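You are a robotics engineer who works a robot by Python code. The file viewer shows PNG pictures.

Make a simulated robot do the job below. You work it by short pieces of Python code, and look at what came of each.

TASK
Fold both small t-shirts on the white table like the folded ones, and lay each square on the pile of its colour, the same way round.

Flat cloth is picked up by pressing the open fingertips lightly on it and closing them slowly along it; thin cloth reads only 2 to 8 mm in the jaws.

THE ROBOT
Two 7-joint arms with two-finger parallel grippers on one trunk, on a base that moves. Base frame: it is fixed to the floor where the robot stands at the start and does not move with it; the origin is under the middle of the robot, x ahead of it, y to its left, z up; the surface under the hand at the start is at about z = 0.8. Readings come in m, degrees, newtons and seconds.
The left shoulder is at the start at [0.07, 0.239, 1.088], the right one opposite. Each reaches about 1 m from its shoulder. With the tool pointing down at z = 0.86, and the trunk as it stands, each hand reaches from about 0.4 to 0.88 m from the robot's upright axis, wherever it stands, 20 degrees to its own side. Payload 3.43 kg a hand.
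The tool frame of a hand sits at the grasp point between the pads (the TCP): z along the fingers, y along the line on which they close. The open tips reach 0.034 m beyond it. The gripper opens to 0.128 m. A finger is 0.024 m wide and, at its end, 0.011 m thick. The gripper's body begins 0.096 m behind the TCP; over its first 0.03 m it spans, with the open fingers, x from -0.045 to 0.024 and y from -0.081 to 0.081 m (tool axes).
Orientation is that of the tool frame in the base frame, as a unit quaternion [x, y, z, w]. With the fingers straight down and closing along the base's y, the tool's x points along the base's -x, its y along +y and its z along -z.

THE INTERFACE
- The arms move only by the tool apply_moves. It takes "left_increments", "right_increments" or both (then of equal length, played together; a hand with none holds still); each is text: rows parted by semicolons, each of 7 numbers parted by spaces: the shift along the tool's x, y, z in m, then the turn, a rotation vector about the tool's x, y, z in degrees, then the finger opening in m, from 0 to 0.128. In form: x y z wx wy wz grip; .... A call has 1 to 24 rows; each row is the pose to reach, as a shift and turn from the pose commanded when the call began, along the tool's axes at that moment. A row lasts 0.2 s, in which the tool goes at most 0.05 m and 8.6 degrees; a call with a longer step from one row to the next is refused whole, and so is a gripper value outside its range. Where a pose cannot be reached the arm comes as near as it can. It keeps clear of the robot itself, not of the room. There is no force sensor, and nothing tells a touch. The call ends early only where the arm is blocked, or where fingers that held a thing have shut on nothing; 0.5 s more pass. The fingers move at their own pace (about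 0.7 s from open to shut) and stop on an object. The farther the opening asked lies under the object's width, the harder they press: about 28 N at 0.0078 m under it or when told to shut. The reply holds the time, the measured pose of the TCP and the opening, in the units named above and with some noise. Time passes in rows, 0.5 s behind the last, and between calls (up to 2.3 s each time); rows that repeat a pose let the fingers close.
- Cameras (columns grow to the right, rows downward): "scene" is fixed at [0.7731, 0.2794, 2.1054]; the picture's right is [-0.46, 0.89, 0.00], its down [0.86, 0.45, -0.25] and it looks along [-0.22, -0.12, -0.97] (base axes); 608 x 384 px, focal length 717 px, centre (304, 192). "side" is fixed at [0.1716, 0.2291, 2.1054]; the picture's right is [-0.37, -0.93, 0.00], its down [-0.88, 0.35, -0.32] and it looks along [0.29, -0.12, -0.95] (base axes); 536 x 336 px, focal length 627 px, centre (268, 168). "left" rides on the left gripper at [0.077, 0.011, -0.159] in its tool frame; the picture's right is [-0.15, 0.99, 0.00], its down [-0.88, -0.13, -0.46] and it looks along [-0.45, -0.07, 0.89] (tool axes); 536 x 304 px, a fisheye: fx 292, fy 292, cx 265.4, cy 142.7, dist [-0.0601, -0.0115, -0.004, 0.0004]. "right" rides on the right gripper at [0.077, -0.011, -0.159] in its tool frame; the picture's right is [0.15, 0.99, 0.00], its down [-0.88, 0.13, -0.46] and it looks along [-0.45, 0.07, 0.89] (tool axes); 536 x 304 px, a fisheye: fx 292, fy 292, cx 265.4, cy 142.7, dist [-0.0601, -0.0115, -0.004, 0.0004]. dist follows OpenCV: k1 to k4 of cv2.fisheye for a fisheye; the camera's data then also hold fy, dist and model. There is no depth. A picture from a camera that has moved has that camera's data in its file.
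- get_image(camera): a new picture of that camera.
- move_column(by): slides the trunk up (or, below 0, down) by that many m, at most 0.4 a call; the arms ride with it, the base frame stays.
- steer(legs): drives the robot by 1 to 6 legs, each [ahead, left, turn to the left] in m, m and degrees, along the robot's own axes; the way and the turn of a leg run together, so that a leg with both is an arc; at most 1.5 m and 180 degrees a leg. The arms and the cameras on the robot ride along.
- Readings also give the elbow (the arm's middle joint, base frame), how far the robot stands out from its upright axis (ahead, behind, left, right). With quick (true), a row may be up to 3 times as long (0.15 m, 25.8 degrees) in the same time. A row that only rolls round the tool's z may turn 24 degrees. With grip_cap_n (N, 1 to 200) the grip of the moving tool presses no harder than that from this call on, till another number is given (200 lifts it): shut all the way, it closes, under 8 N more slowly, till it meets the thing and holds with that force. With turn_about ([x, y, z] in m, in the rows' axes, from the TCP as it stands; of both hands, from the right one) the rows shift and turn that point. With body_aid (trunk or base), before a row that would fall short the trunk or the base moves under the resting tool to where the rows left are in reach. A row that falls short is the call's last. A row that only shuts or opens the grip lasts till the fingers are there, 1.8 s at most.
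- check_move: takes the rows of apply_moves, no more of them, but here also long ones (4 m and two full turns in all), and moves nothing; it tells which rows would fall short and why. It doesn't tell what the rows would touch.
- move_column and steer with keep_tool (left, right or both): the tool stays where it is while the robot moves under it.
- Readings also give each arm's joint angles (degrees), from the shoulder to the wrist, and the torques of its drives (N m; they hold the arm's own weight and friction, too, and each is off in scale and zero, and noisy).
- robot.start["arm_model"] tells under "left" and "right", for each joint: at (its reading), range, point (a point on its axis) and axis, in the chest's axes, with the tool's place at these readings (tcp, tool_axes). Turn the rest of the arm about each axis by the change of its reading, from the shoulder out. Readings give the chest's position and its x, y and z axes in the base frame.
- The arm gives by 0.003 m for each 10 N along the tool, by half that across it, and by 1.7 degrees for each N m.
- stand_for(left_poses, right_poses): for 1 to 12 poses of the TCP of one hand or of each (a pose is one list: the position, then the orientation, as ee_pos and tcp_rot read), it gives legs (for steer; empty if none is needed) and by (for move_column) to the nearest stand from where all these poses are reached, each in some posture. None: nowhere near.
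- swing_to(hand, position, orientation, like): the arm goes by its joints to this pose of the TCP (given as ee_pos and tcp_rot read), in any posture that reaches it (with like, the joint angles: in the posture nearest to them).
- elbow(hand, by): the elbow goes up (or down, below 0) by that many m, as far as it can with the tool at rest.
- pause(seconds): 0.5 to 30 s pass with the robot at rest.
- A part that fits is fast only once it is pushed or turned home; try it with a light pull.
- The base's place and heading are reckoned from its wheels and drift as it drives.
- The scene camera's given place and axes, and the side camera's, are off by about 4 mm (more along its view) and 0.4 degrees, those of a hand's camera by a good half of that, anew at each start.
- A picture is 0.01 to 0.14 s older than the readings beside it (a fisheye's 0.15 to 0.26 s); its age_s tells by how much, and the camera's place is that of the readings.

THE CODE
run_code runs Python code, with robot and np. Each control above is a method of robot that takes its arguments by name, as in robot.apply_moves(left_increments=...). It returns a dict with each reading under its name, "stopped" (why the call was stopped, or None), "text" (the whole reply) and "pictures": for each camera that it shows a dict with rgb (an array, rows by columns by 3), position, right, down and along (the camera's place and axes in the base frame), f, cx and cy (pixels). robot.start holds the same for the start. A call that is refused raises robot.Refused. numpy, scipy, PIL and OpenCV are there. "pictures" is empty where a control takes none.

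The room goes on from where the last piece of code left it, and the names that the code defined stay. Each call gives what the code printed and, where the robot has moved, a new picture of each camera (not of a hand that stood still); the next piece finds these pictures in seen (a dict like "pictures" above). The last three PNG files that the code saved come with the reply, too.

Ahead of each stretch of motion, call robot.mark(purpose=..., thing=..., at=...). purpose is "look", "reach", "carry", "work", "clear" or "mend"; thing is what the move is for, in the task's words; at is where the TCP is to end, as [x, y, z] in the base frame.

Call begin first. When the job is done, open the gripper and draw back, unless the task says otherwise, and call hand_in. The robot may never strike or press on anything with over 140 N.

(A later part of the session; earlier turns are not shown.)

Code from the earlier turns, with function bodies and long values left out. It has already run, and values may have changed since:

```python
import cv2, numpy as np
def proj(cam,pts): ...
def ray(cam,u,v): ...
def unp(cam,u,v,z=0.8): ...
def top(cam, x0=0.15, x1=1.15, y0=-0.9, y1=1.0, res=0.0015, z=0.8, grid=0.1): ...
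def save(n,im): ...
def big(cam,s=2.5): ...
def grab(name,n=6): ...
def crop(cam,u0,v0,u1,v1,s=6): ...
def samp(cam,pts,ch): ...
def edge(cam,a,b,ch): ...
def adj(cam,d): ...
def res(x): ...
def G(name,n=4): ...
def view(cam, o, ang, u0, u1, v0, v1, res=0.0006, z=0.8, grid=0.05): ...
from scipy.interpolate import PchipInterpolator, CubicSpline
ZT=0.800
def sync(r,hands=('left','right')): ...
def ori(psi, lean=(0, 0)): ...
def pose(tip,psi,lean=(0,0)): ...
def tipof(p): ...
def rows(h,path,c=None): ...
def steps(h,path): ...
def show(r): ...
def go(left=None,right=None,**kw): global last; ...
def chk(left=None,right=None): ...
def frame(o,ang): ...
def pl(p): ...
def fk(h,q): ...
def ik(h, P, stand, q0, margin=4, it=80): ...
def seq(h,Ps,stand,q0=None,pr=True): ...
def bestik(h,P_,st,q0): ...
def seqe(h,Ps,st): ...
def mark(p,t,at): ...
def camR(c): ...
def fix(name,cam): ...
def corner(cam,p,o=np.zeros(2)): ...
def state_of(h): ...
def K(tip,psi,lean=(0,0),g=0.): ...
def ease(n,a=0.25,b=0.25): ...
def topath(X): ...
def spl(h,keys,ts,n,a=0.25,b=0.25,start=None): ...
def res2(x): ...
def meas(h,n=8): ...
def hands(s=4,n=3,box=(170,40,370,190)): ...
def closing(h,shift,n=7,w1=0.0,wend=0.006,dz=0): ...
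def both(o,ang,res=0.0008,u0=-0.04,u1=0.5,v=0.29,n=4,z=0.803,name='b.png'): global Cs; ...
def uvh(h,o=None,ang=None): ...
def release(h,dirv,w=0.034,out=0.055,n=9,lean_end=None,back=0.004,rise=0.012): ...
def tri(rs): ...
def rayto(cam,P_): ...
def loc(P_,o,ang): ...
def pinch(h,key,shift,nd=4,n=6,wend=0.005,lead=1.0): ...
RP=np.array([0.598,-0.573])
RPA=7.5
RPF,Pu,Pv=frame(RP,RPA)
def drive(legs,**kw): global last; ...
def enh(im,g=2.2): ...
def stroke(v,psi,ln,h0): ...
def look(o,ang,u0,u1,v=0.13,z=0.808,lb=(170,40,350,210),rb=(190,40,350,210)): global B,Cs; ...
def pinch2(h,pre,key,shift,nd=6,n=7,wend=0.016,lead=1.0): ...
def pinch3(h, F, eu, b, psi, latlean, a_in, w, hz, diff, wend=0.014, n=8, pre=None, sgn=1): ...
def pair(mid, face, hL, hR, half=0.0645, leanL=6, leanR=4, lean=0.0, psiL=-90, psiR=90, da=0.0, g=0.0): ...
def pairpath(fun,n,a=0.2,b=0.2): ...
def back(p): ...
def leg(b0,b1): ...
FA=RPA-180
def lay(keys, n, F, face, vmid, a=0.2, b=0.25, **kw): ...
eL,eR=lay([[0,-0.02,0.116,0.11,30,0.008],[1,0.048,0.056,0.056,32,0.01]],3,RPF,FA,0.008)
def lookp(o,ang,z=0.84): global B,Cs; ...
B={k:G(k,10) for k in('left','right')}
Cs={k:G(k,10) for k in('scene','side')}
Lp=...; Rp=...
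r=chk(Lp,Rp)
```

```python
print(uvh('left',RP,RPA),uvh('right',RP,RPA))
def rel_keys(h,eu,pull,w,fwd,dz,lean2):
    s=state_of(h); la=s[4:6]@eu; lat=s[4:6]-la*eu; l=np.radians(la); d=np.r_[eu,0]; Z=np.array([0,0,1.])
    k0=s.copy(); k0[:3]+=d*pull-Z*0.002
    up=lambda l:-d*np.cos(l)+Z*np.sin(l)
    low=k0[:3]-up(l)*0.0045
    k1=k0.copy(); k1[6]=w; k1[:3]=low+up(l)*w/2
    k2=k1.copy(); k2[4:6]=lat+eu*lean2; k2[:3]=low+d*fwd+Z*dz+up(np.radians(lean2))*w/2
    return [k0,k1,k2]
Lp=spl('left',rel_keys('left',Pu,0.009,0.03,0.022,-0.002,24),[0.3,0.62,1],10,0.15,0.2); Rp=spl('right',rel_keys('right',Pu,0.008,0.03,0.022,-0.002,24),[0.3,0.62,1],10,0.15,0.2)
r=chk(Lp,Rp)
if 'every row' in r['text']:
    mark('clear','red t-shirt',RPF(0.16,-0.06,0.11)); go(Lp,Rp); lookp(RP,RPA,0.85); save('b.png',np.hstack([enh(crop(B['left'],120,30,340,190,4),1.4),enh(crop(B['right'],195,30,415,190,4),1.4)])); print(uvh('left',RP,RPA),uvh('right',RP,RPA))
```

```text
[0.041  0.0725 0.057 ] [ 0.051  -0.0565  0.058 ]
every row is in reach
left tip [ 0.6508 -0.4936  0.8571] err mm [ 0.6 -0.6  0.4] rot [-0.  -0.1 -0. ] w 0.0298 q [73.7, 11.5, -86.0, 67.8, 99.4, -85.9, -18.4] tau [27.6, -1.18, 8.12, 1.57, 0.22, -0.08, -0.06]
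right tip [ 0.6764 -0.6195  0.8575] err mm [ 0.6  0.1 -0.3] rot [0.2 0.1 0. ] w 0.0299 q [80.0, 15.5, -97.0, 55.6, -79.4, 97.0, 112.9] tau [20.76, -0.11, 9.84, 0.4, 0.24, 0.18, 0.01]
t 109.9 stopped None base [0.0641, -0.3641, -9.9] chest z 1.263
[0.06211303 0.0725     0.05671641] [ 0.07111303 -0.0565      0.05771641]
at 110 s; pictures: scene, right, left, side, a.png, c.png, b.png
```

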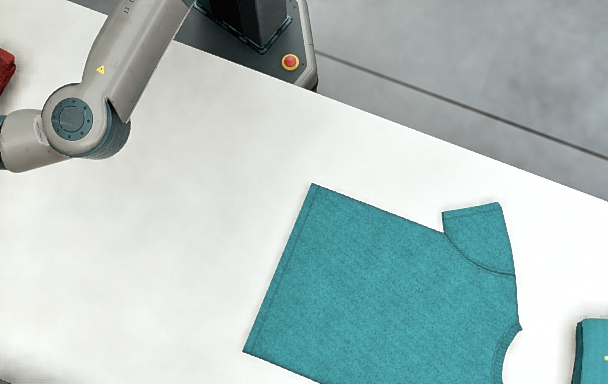

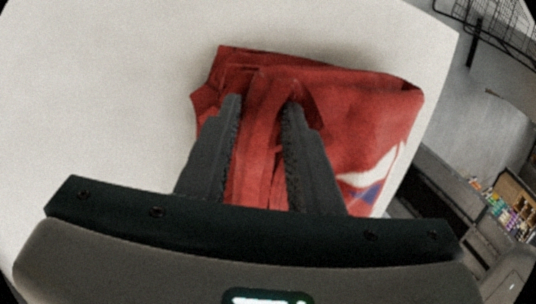

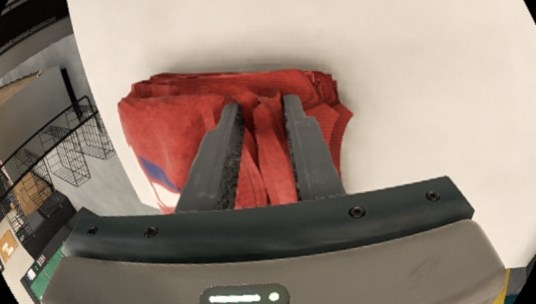

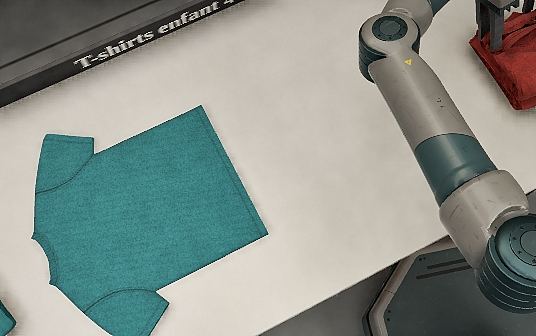

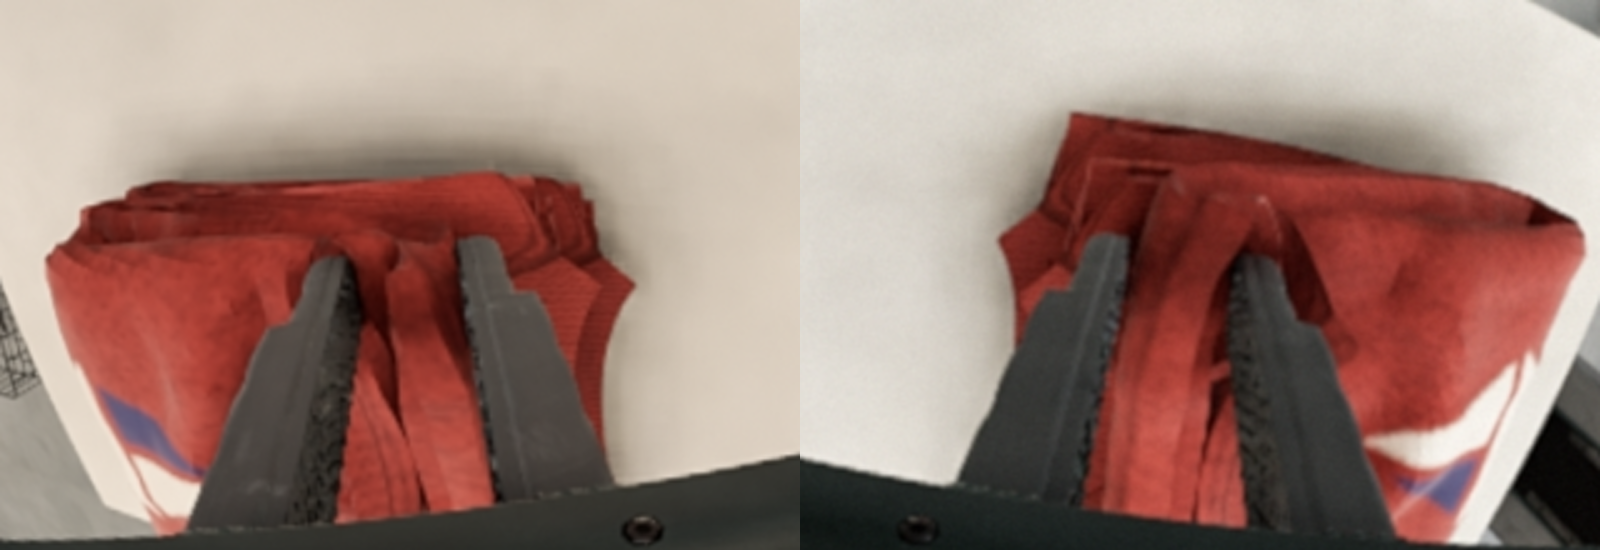

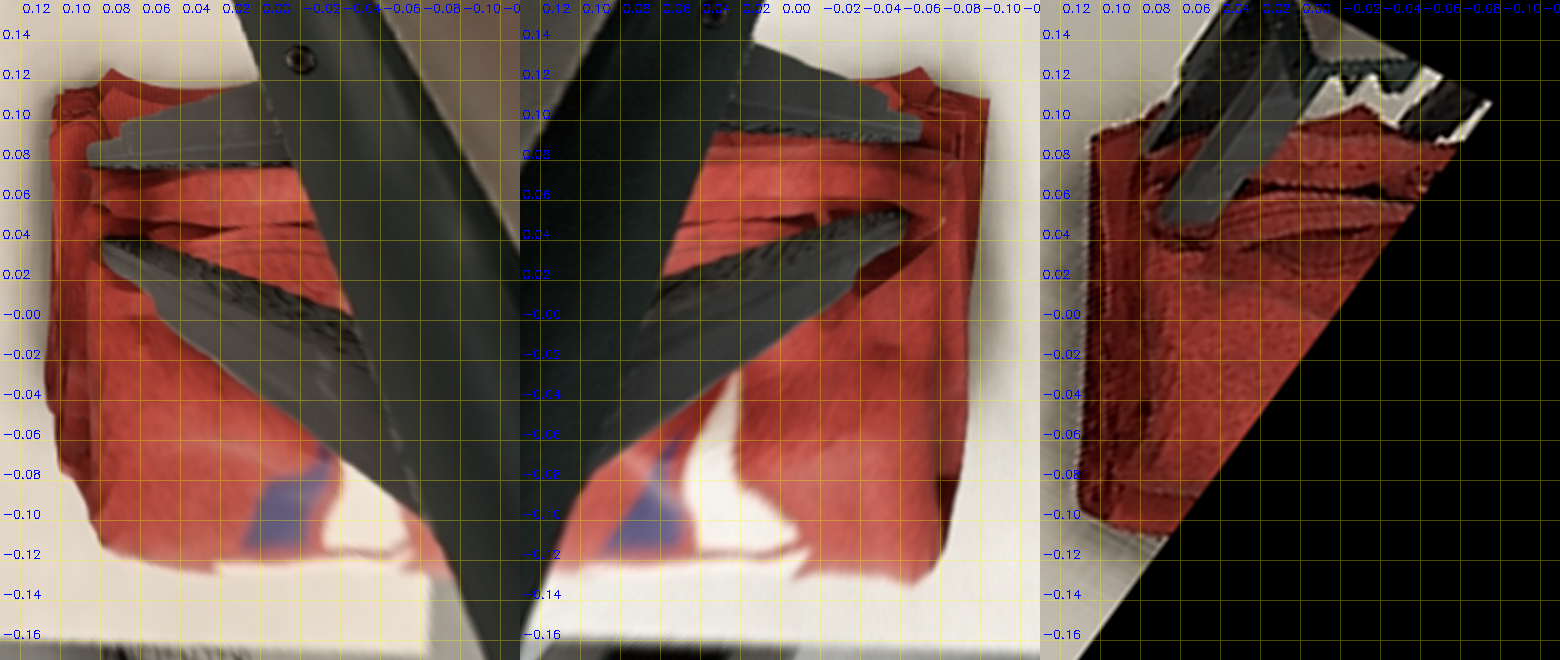

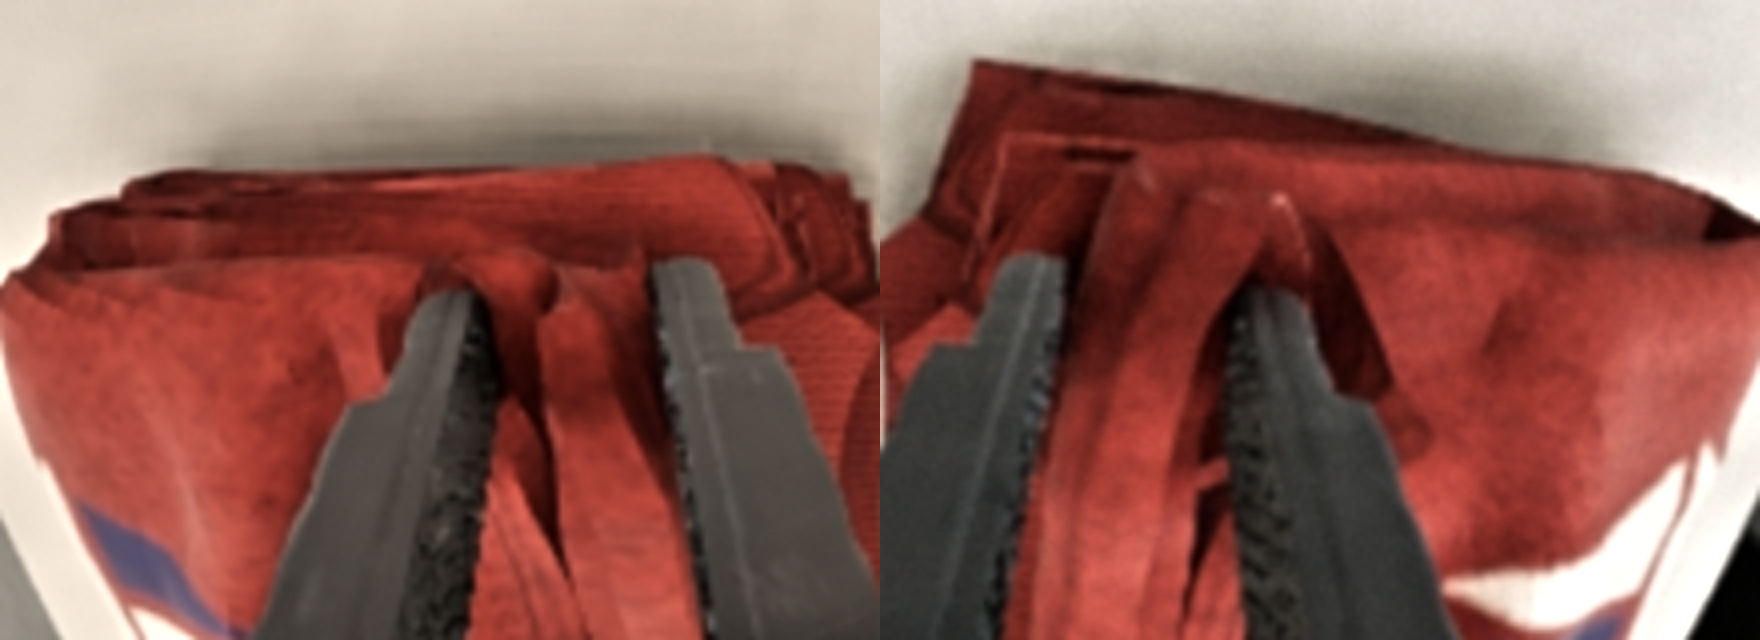

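```python
def bytrail(h,F,eu,u,v,z,lean,w):
    # key from the place of the trailing (upper) pad's tip
    s=state_of(h); la=s[4:6]@eu; lat=s[4:6]-la*eu; l=np.radians(lean)
    up=-np.r_[eu,0]*np.cos(l)+np.array([0,0,1.])*np.sin(l)
    return K(F(u,v,z-ZT)-up*w/2,s[3],lat+eu*lean,w)
Lp=spl('left',[bytrail('left',RPF,Pu,0.08,0.0725,0.862,19,0.037),bytrail('left',RPF,Pu,0.122,0.0725,0.859,12,0.04)],[0.45,1],10,0.2,0.3)
Rp=spl('right',[bytrail('right',RPF,Pu,0.088,-0.0565,0.863,19,0.037),bytrail('right',RPF,Pu,0.128,-0.0565,0.860,12,0.04)],[0.45,1],10,0.2,0.3)
r=chk(Lp,Rp)
if 'every row' in r['text']:
    go(Lp,Rp); B={k:G(k,8) for k in('left','right')}; Cs={k:G(k,6) for k in('scene','side')}
    save('c.png',np.hstack([view(c,RP,RPA,-0.17,0.16,-0.13,0.13,0.0005,z=0.85,grid=0.02) for c in(B['left'],B['right'],Cs['side'])]))
    save('b.png',np.hstack([enh(crop(B['left'],70,40,290,220,4),1.4),enh(crop(B['right'],245,40,465,220,4),1.4)]))
```

```text
every row is in reach
left tip [ 0.7289 -0.4828  0.8549] err mm [-0.  -0.1  0.1] rot [-0.2 -0.1 -0. ] w 0.0399 q [76.2, 10.6, -87.0, 62.7, 90.9, -82.5, -21.9] tau [27.52, -1.34, 7.56, 1.62, 0.36, 0.02, -0.07]
right tip [ 0.7514 -0.6097  0.8553] err mm [-0.1  0.1 -0.6] rot [0.  0.3 0. ] w 0.0399 q [80.9, 11.8, -95.9, 47.9, -83.9, 88.3, 108.4] tau [21.57, 0.24, 8.73, 0.88, 0.07, 0.05, 0.06]
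t 115.7 stopped None base [0.0641, -0.3641, -9.9] chest z 1.263
at 116 s; pictures: scene, right, left, side, c.png, b.png
```

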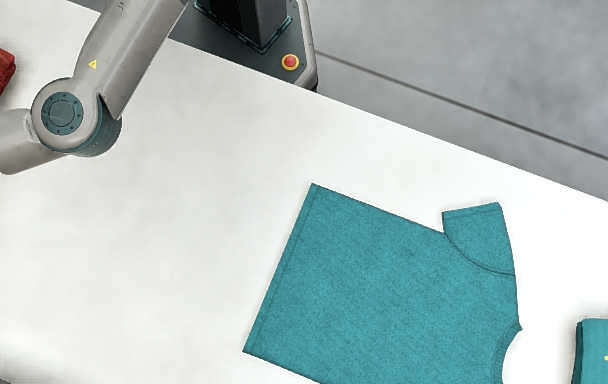

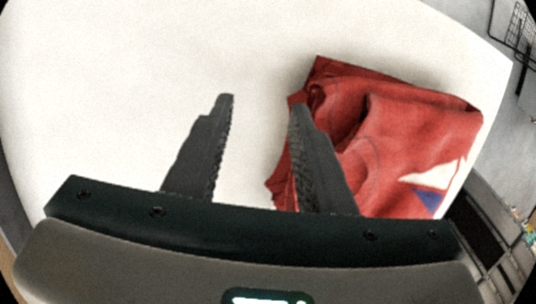

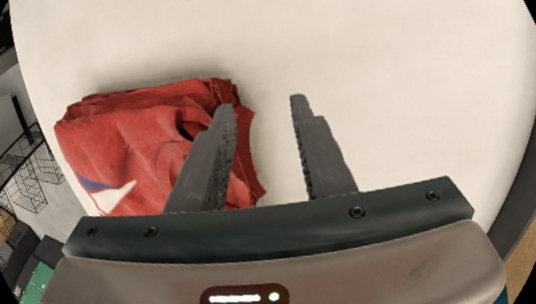

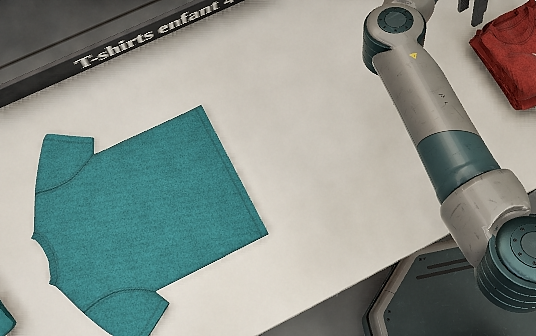

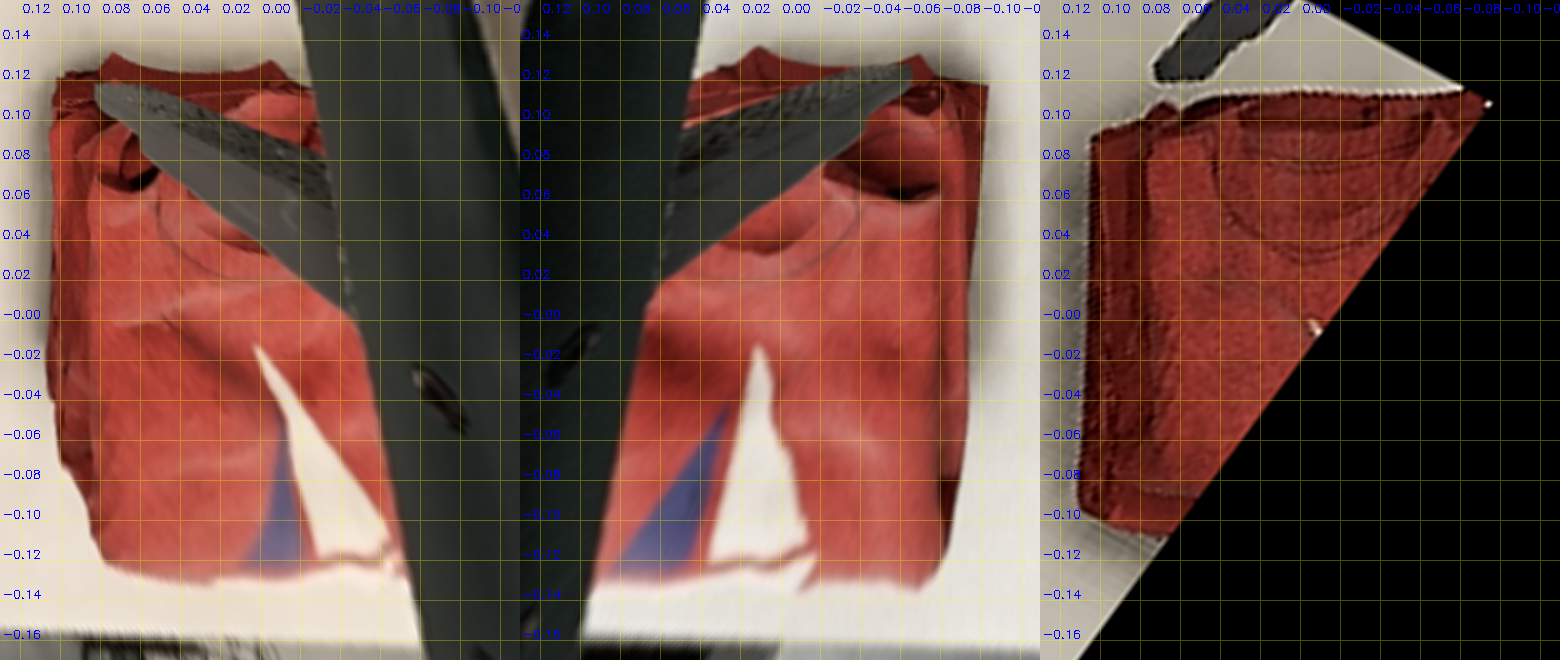

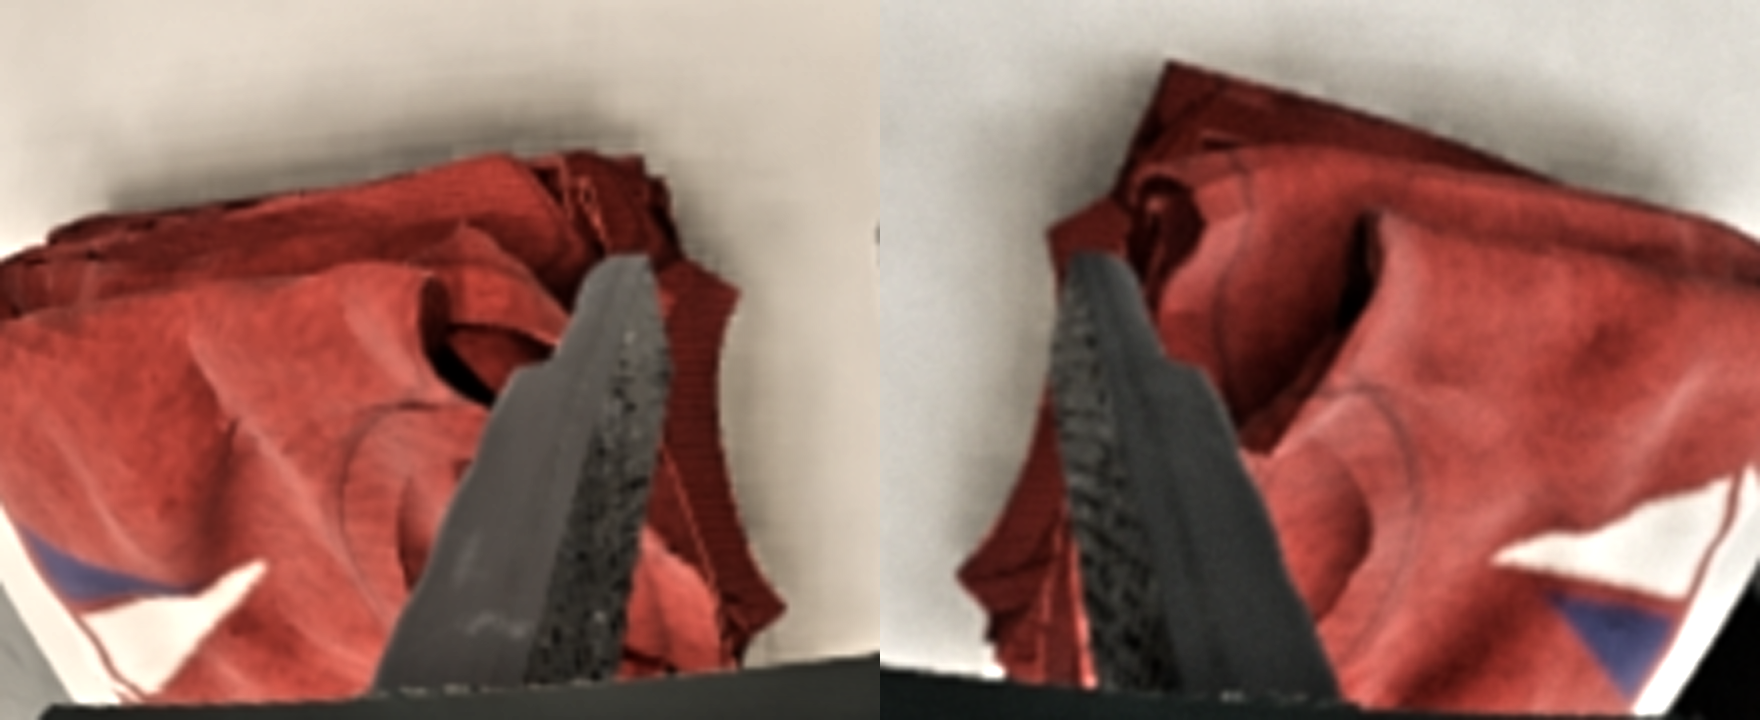

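```python
Lp=spl('left',[K(RPF(0.125,0.078,0.105),97.5,Pv*6+Pu*6,0.07),K(RPF(0.02,0.10,0.17),97.5,Pv*3,0.11)],[0.4,1],10,0.25,0.3)
Rp=spl('right',[K(RPF(0.13,-0.062,0.105),-82.5,-Pv*4+Pu*6,0.07),K(RPF(0.02,-0.085,0.17),-82.5,-Pv*3,0.11)],[0.4,1],10,0.25,0.3)
r=chk(Lp,Rp)
if 'every row' in r['text']:
    mark('clear','red t-shirt',Rp[-1][0][0]); go(Lp,Rp); B={k:G(k,10) for k in('left','right')}; Cs={k:G(k,6) for k in('scene','side')}
    save('c.png',np.hstack([view(c,RP,RPA,-0.17,0.16,-0.13,0.13,0.0005,z=0.855,grid=0.02) for c in(B['left'],B['right'],Cs['side'])]))
    save('b.png',np.hstack([enh(crop(B['left'],140,10,360,200,4),1.3),enh(crop(B['right'],175,10,395,200,4),1.3)]))
```

```text
every row is in reach
left tip [ 0.6043 -0.4717  0.9705] err mm [-0.5 -0.4  0.5] rot [-0.  -0.   0.1] w 0.1108 q [86.9, 17.2, -89.5, 103.8, 86.0, -87.3, 14.1] tau [23.93, -0.38, 9.4, -0.41, -0.02, 0.06, -0.11]
right tip [ 0.6271 -0.6555  0.9699] err mm [-1.9 -0.9 -0.1] rot [ 0.1 -0.   0. ] w 0.1108 q [90.2, 39.6, -93.8, 102.4, -88.7, 84.0, 135.3] tau [17.14, 0.28, 12.86, 0.87, -0.03, -0.1, 0.07]
t 118.6 stopped None base [0.0641, -0.3641, -9.9] chest z 1.265
at 119 s; pictures: scene, right, left, side, c.png, b.png
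```

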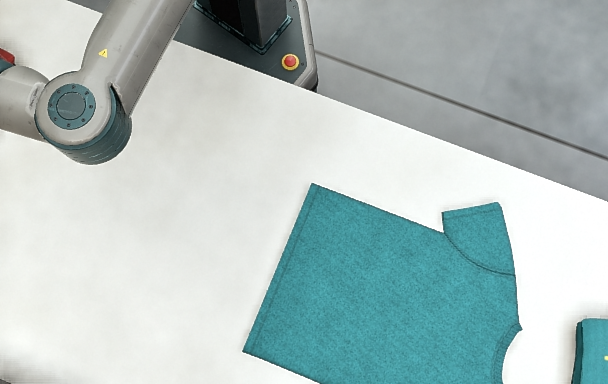

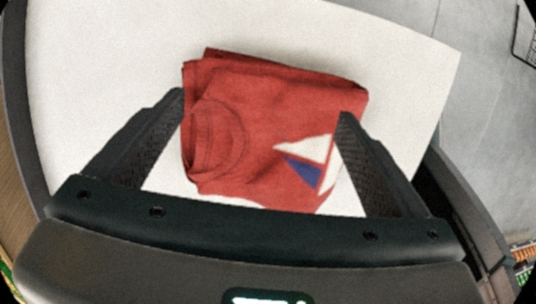

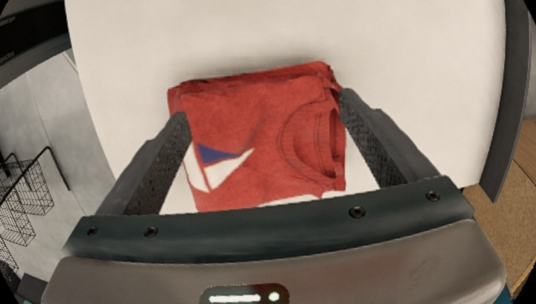

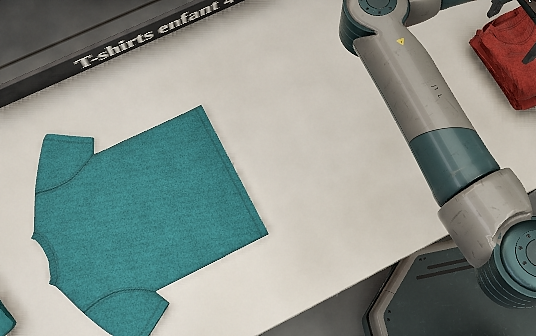

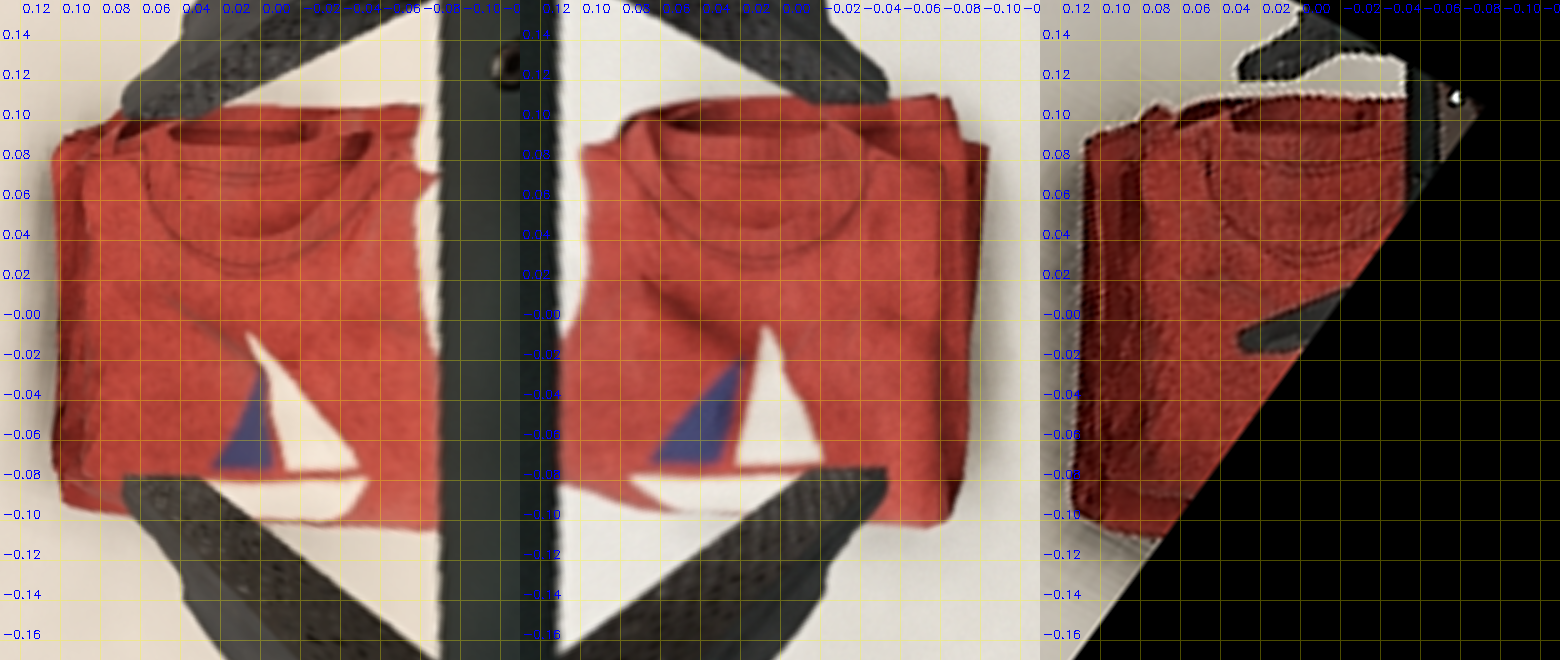

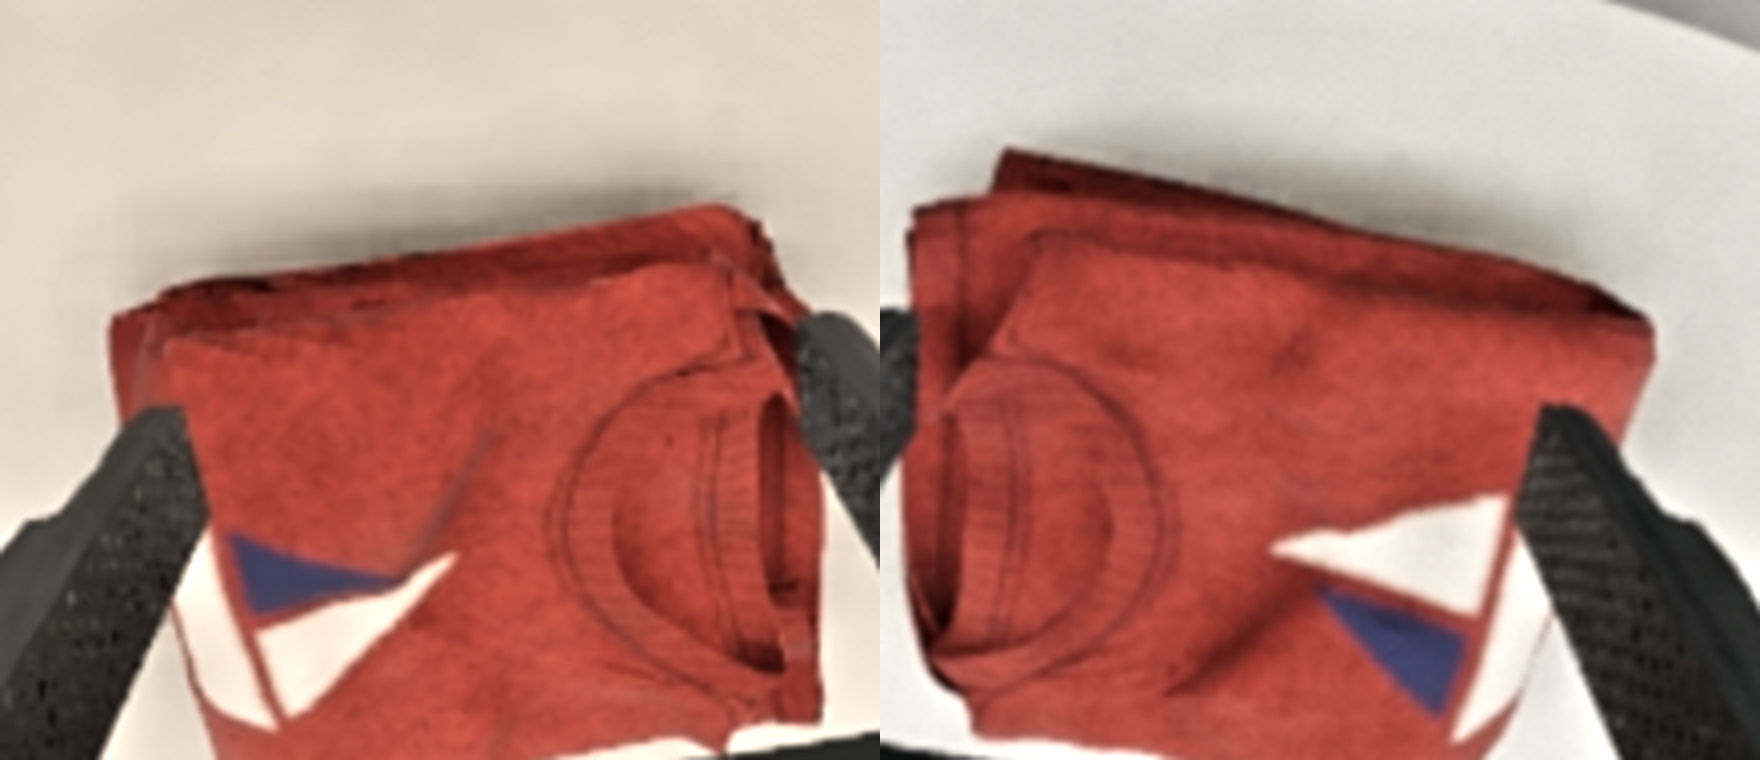

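```python
Lp=spl('left',[K(RPF(-0.045,0.058,0.10),97.5,Pv*8,0.046),K(RPF(-0.051,0.054,0.049),97.5,Pv*8,0.046)],[0.5,1],10,0.2,0.5)
Rp=spl('right',[K(RPF(-0.045,-0.046,0.10),-82.5,-Pv*8,0.046),K(RPF(-0.051,-0.042,0.049),-82.5,-Pv*8,0.046)],[0.5,1],10,0.2,0.5)
r=chk(Lp,Rp)
if 'every row' in r['text']:
    mark('work','red t-shirt',Rp[-1][0][0]); go(Lp,Rp); B={k:G(k,6) for k in('left','right')}; Cs={k:G(k,6) for k in('scene','side')}
    save('c.png',np.hstack([view(c,RP,RPA,-0.17,0.16,-0.13,0.13,0.0005,z=0.85,grid=0.02) for c in(B['left'],B['right'],Cs['side'])]))
    save('b.png',np.hstack([enh(crop(B['left'],170,10,390,200,4),1.3),enh(crop(B['right'],145,10,365,200,4),1.3)]))
```

```text
every row is in reach
left tip [ 0.54   -0.5268  0.8525] err mm [-0.5 -0.5  3.4] rot [-0.3 -0.2 -0.3] w 0.0461 q [76.0, 11.8, -96.0, 106.1, 70.7, -77.9, 23.2] tau [19.87, -0.5, 6.41, 1.37, -0.13, 0.1, -0.13]
right tip [ 0.5517 -0.6226  0.8523] err mm [-1.4 -1.2  3.3] rot [-0.1 -0.3 -0. ] w 0.0445 q [79.0, 43.1, -98.2, 112.8, -99.3, 72.2, 143.2] tau [13.49, 1.02, 8.7, 1.69, 0.05, -0.1, 0.03]
t 121.2 stopped None base [0.0641, -0.3641, -9.9] chest z 1.2627
at 122 s; pictures: scene, right, left, side, c.png, b.png
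```

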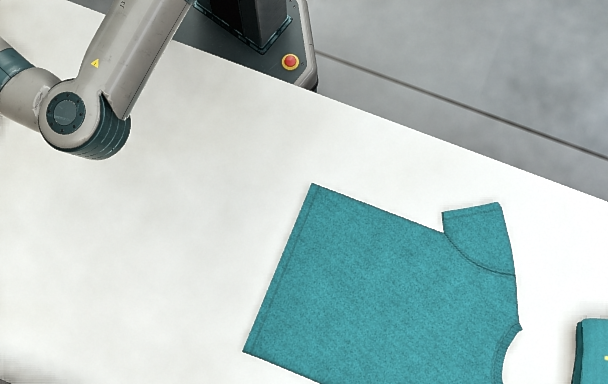

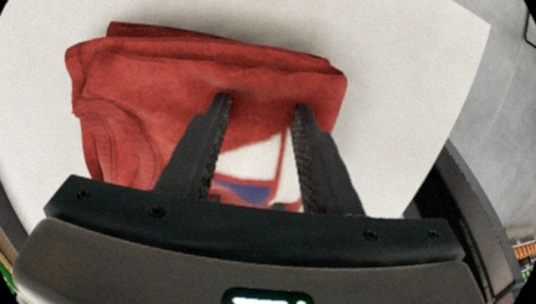

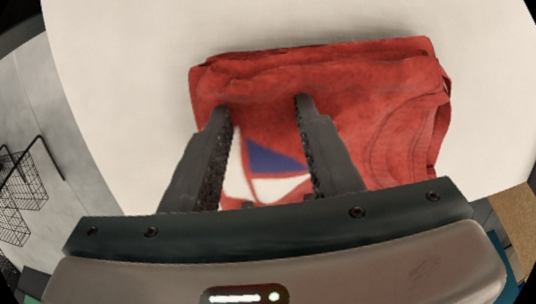

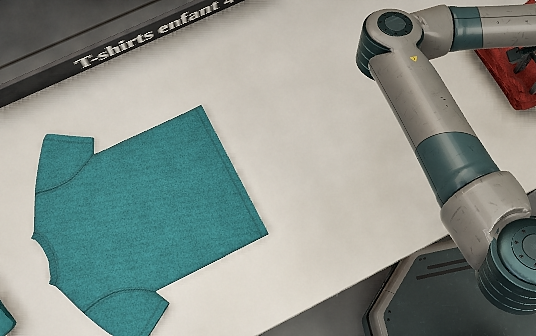

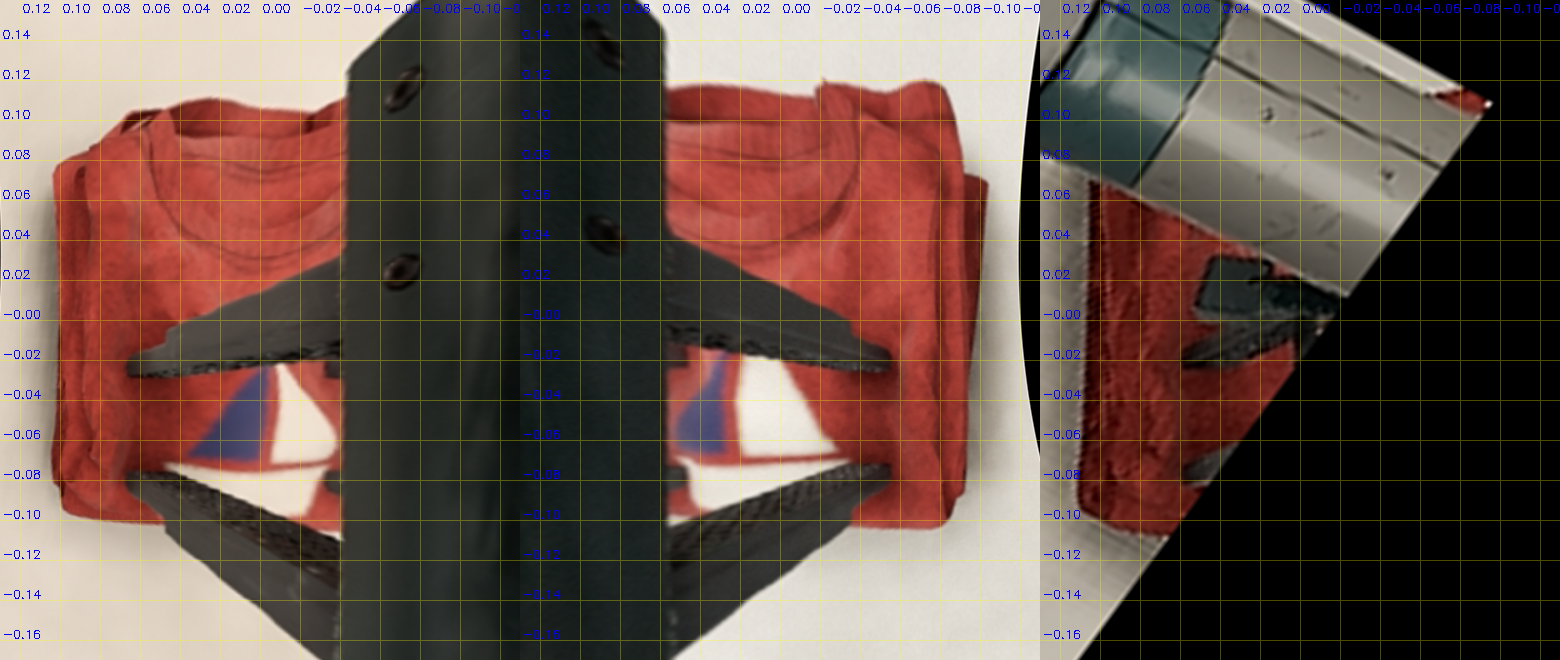

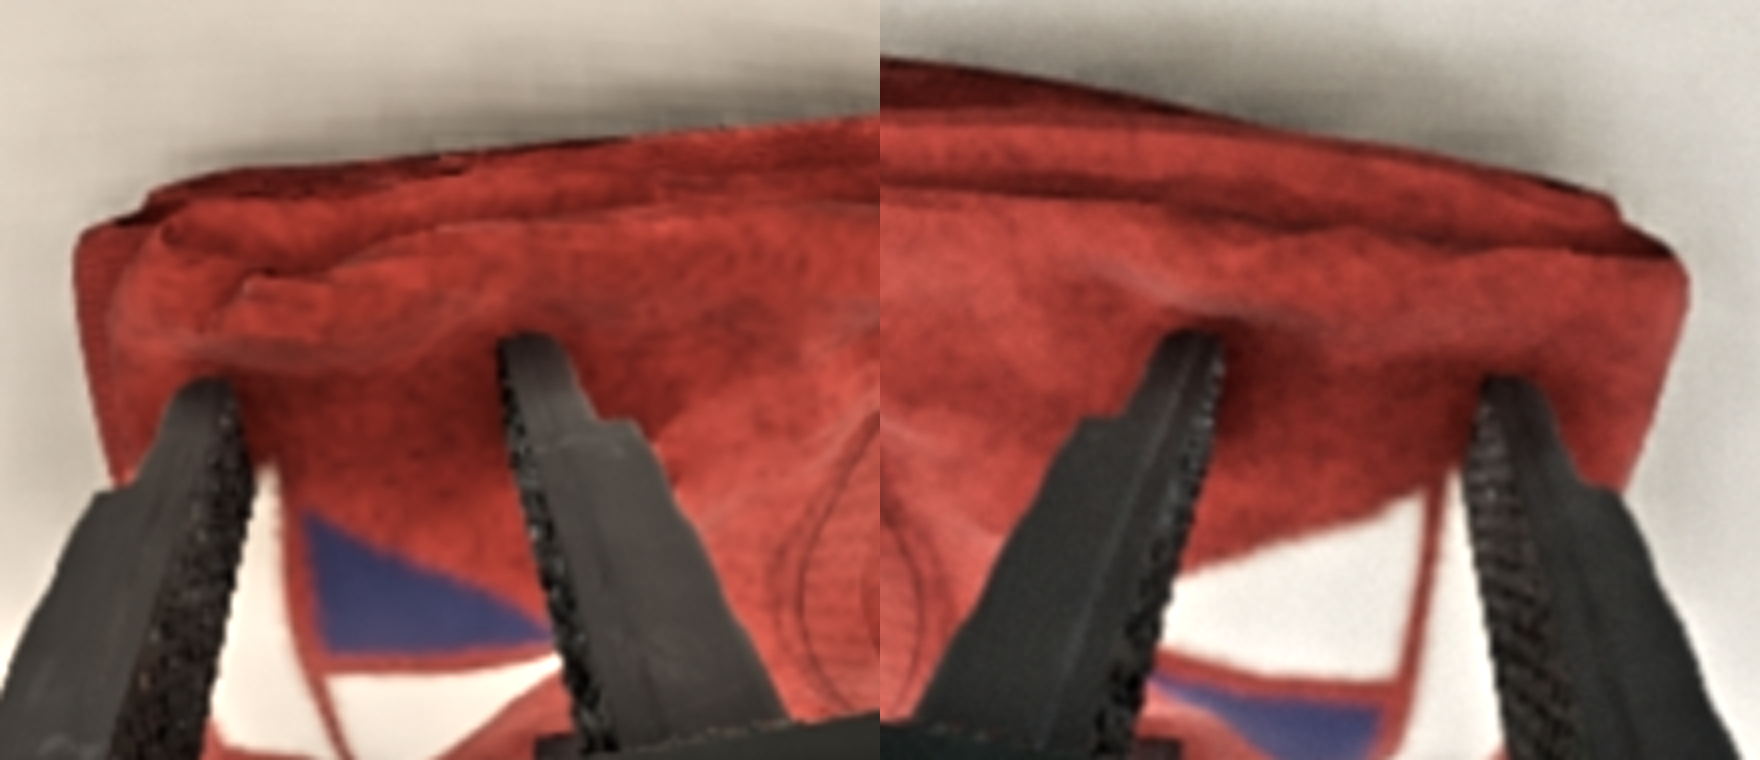

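```python
Lp=spl('left',[K(RPF(-0.05,0.06,0.09),97.5,Pv*7,0.046),K(RPF(-0.05,0.16,0.17),84,Pv*0,0.06)],[0.3,1],14,0.2,0.25)
Rp=spl('right',[K(RPF(-0.05,-0.047,0.09),-80,-Pv*7,0.046),K(RPF(-0.07,-0.12,0.17),-25,-Pv*0,0.06)],[0.3,1],14,0.2,0.25)
print(steps('left',Lp),steps('right',Rp)); r=chk(Lp,Rp)
if 'every row' in r['text']:
    mark('clear','red t-shirt',Rp[-1][0][0]); go(Lp,Rp); B={k:G(k,10) for k in('left','right')}; Cs={k:G(k,6) for k in('scene','side')}
    save('c.png',np.hstack([view(c,RP,RPA,-0.17,0.16,-0.13,0.13,0.0005,z=0.855,grid=0.02) for c in(B['left'],B['right'],Cs['side'])]))
    save('b.png',np.vstack([big(B['left'],2.4),big(B['right'],2.4)]))
    for h in B: print(h,loc(B[h]['position'],RP,RPA))
```

```text
(np.float64(0.018080787851749307), np.float64(2.5466349044724024)) (np.float64(0.014838993612865196), np.float64(9.078221232740415))
every row is in reach
Traceback (most recent call last):
  File "code51", line 6, in <module>
    mark('clear','red t-shirt',Rp[-1][0][0]); go(Lp,Rp); B={k:G(k,10) for k in('left','right')}; Cs={k:G(k,6) for k in('scene','side')}
                                              ~~^^^^^^^
  File "code5", line 36, in go
    r=robot.apply_moves(**a,**kw); last=r
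Refused: row 11 steps farther than a row can; nothing moved
at 122 s; pictures: scene, side
```

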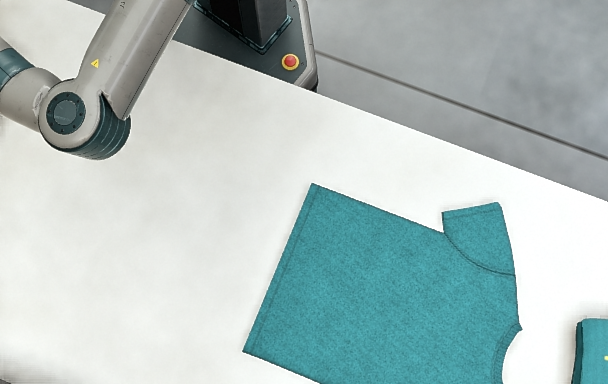

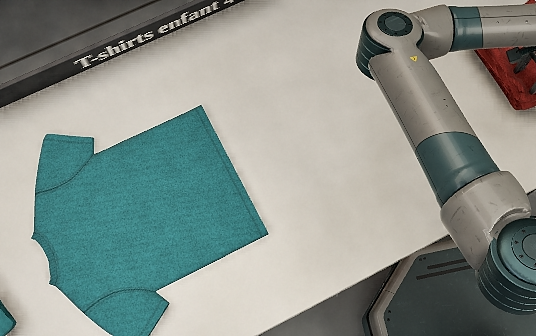

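```python
Lp=spl('left',[K(RPF(-0.05,0.06,0.09),97.5,Pv*7,0.046),K(RPF(-0.05,0.16,0.17),84,Pv*0,0.06)],[0.3,1],16,0.2,0.25)
Rp=spl('right',[K(RPF(-0.05,-0.047,0.09),-80,-Pv*7,0.046),K(RPF(-0.07,-0.12,0.17),-25,-Pv*0,0.06)],[0.3,1],16,0.2,0.25)
print(steps('left',Lp),steps('right',Rp)); r=chk(Lp,Rp)
if 'every row' in r['text']:
    mark('clear','red t-shirt',Rp[-1][0][0]); go(Lp,Rp); B={k:G(k,10) for k in('left','right')}; Cs={k:G(k,6) for k in('scene','side')}
    save('c.png',np.hstack([view(c,RP,RPA,-0.17,0.16,-0.13,0.13,0.0005,z=0.855,grid=0.02) for c in(B['left'],B['right'],Cs['side'])]))
    save('b.png',np.vstack([big(B['left'],2.4),big(B['right'],2.4)]))
    for h in B: print(h,loc(B[h]['position'],RP,RPA))
```

```text
(np.float64(0.0159205559535858), np.float64(2.2776242883133335)) (np.float64(0.012973250606990486), np.float64(8.116796514349291))
every row is in reach
left tip [ 0.5273 -0.4216  0.9696] err mm [-0.2 -0.6 -0.4] rot [-0.2  0.   0.2] w 0.0587 q [87.8, 21.0, -91.1, 119.9, 86.9, -89.2, 12.9] tau [22.71, -0.15, 8.77, -0.13, -0.01, 0.02, 0.0]
right tip [ 0.544  -0.7012  0.9699] err mm [-0.3 -0.2 -0.1] rot [0.2 0.1 0. ] w 0.0597 q [91.7, 50.2, -95.7, 118.0, -91.1, 85.5, 82.9] tau [14.53, -0.52, 12.29, 0.14, -0.02, -0.01, 0.06]
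t 126.7 stopped None base [0.0641, -0.3641, -9.9] chest z 1.263
left [-0.0209  0.2325  0.3612]
right [ 0.0016 -0.1526  0.3636]
at 127 s; pictures: scene, right, left, side, c.png, b.png
```

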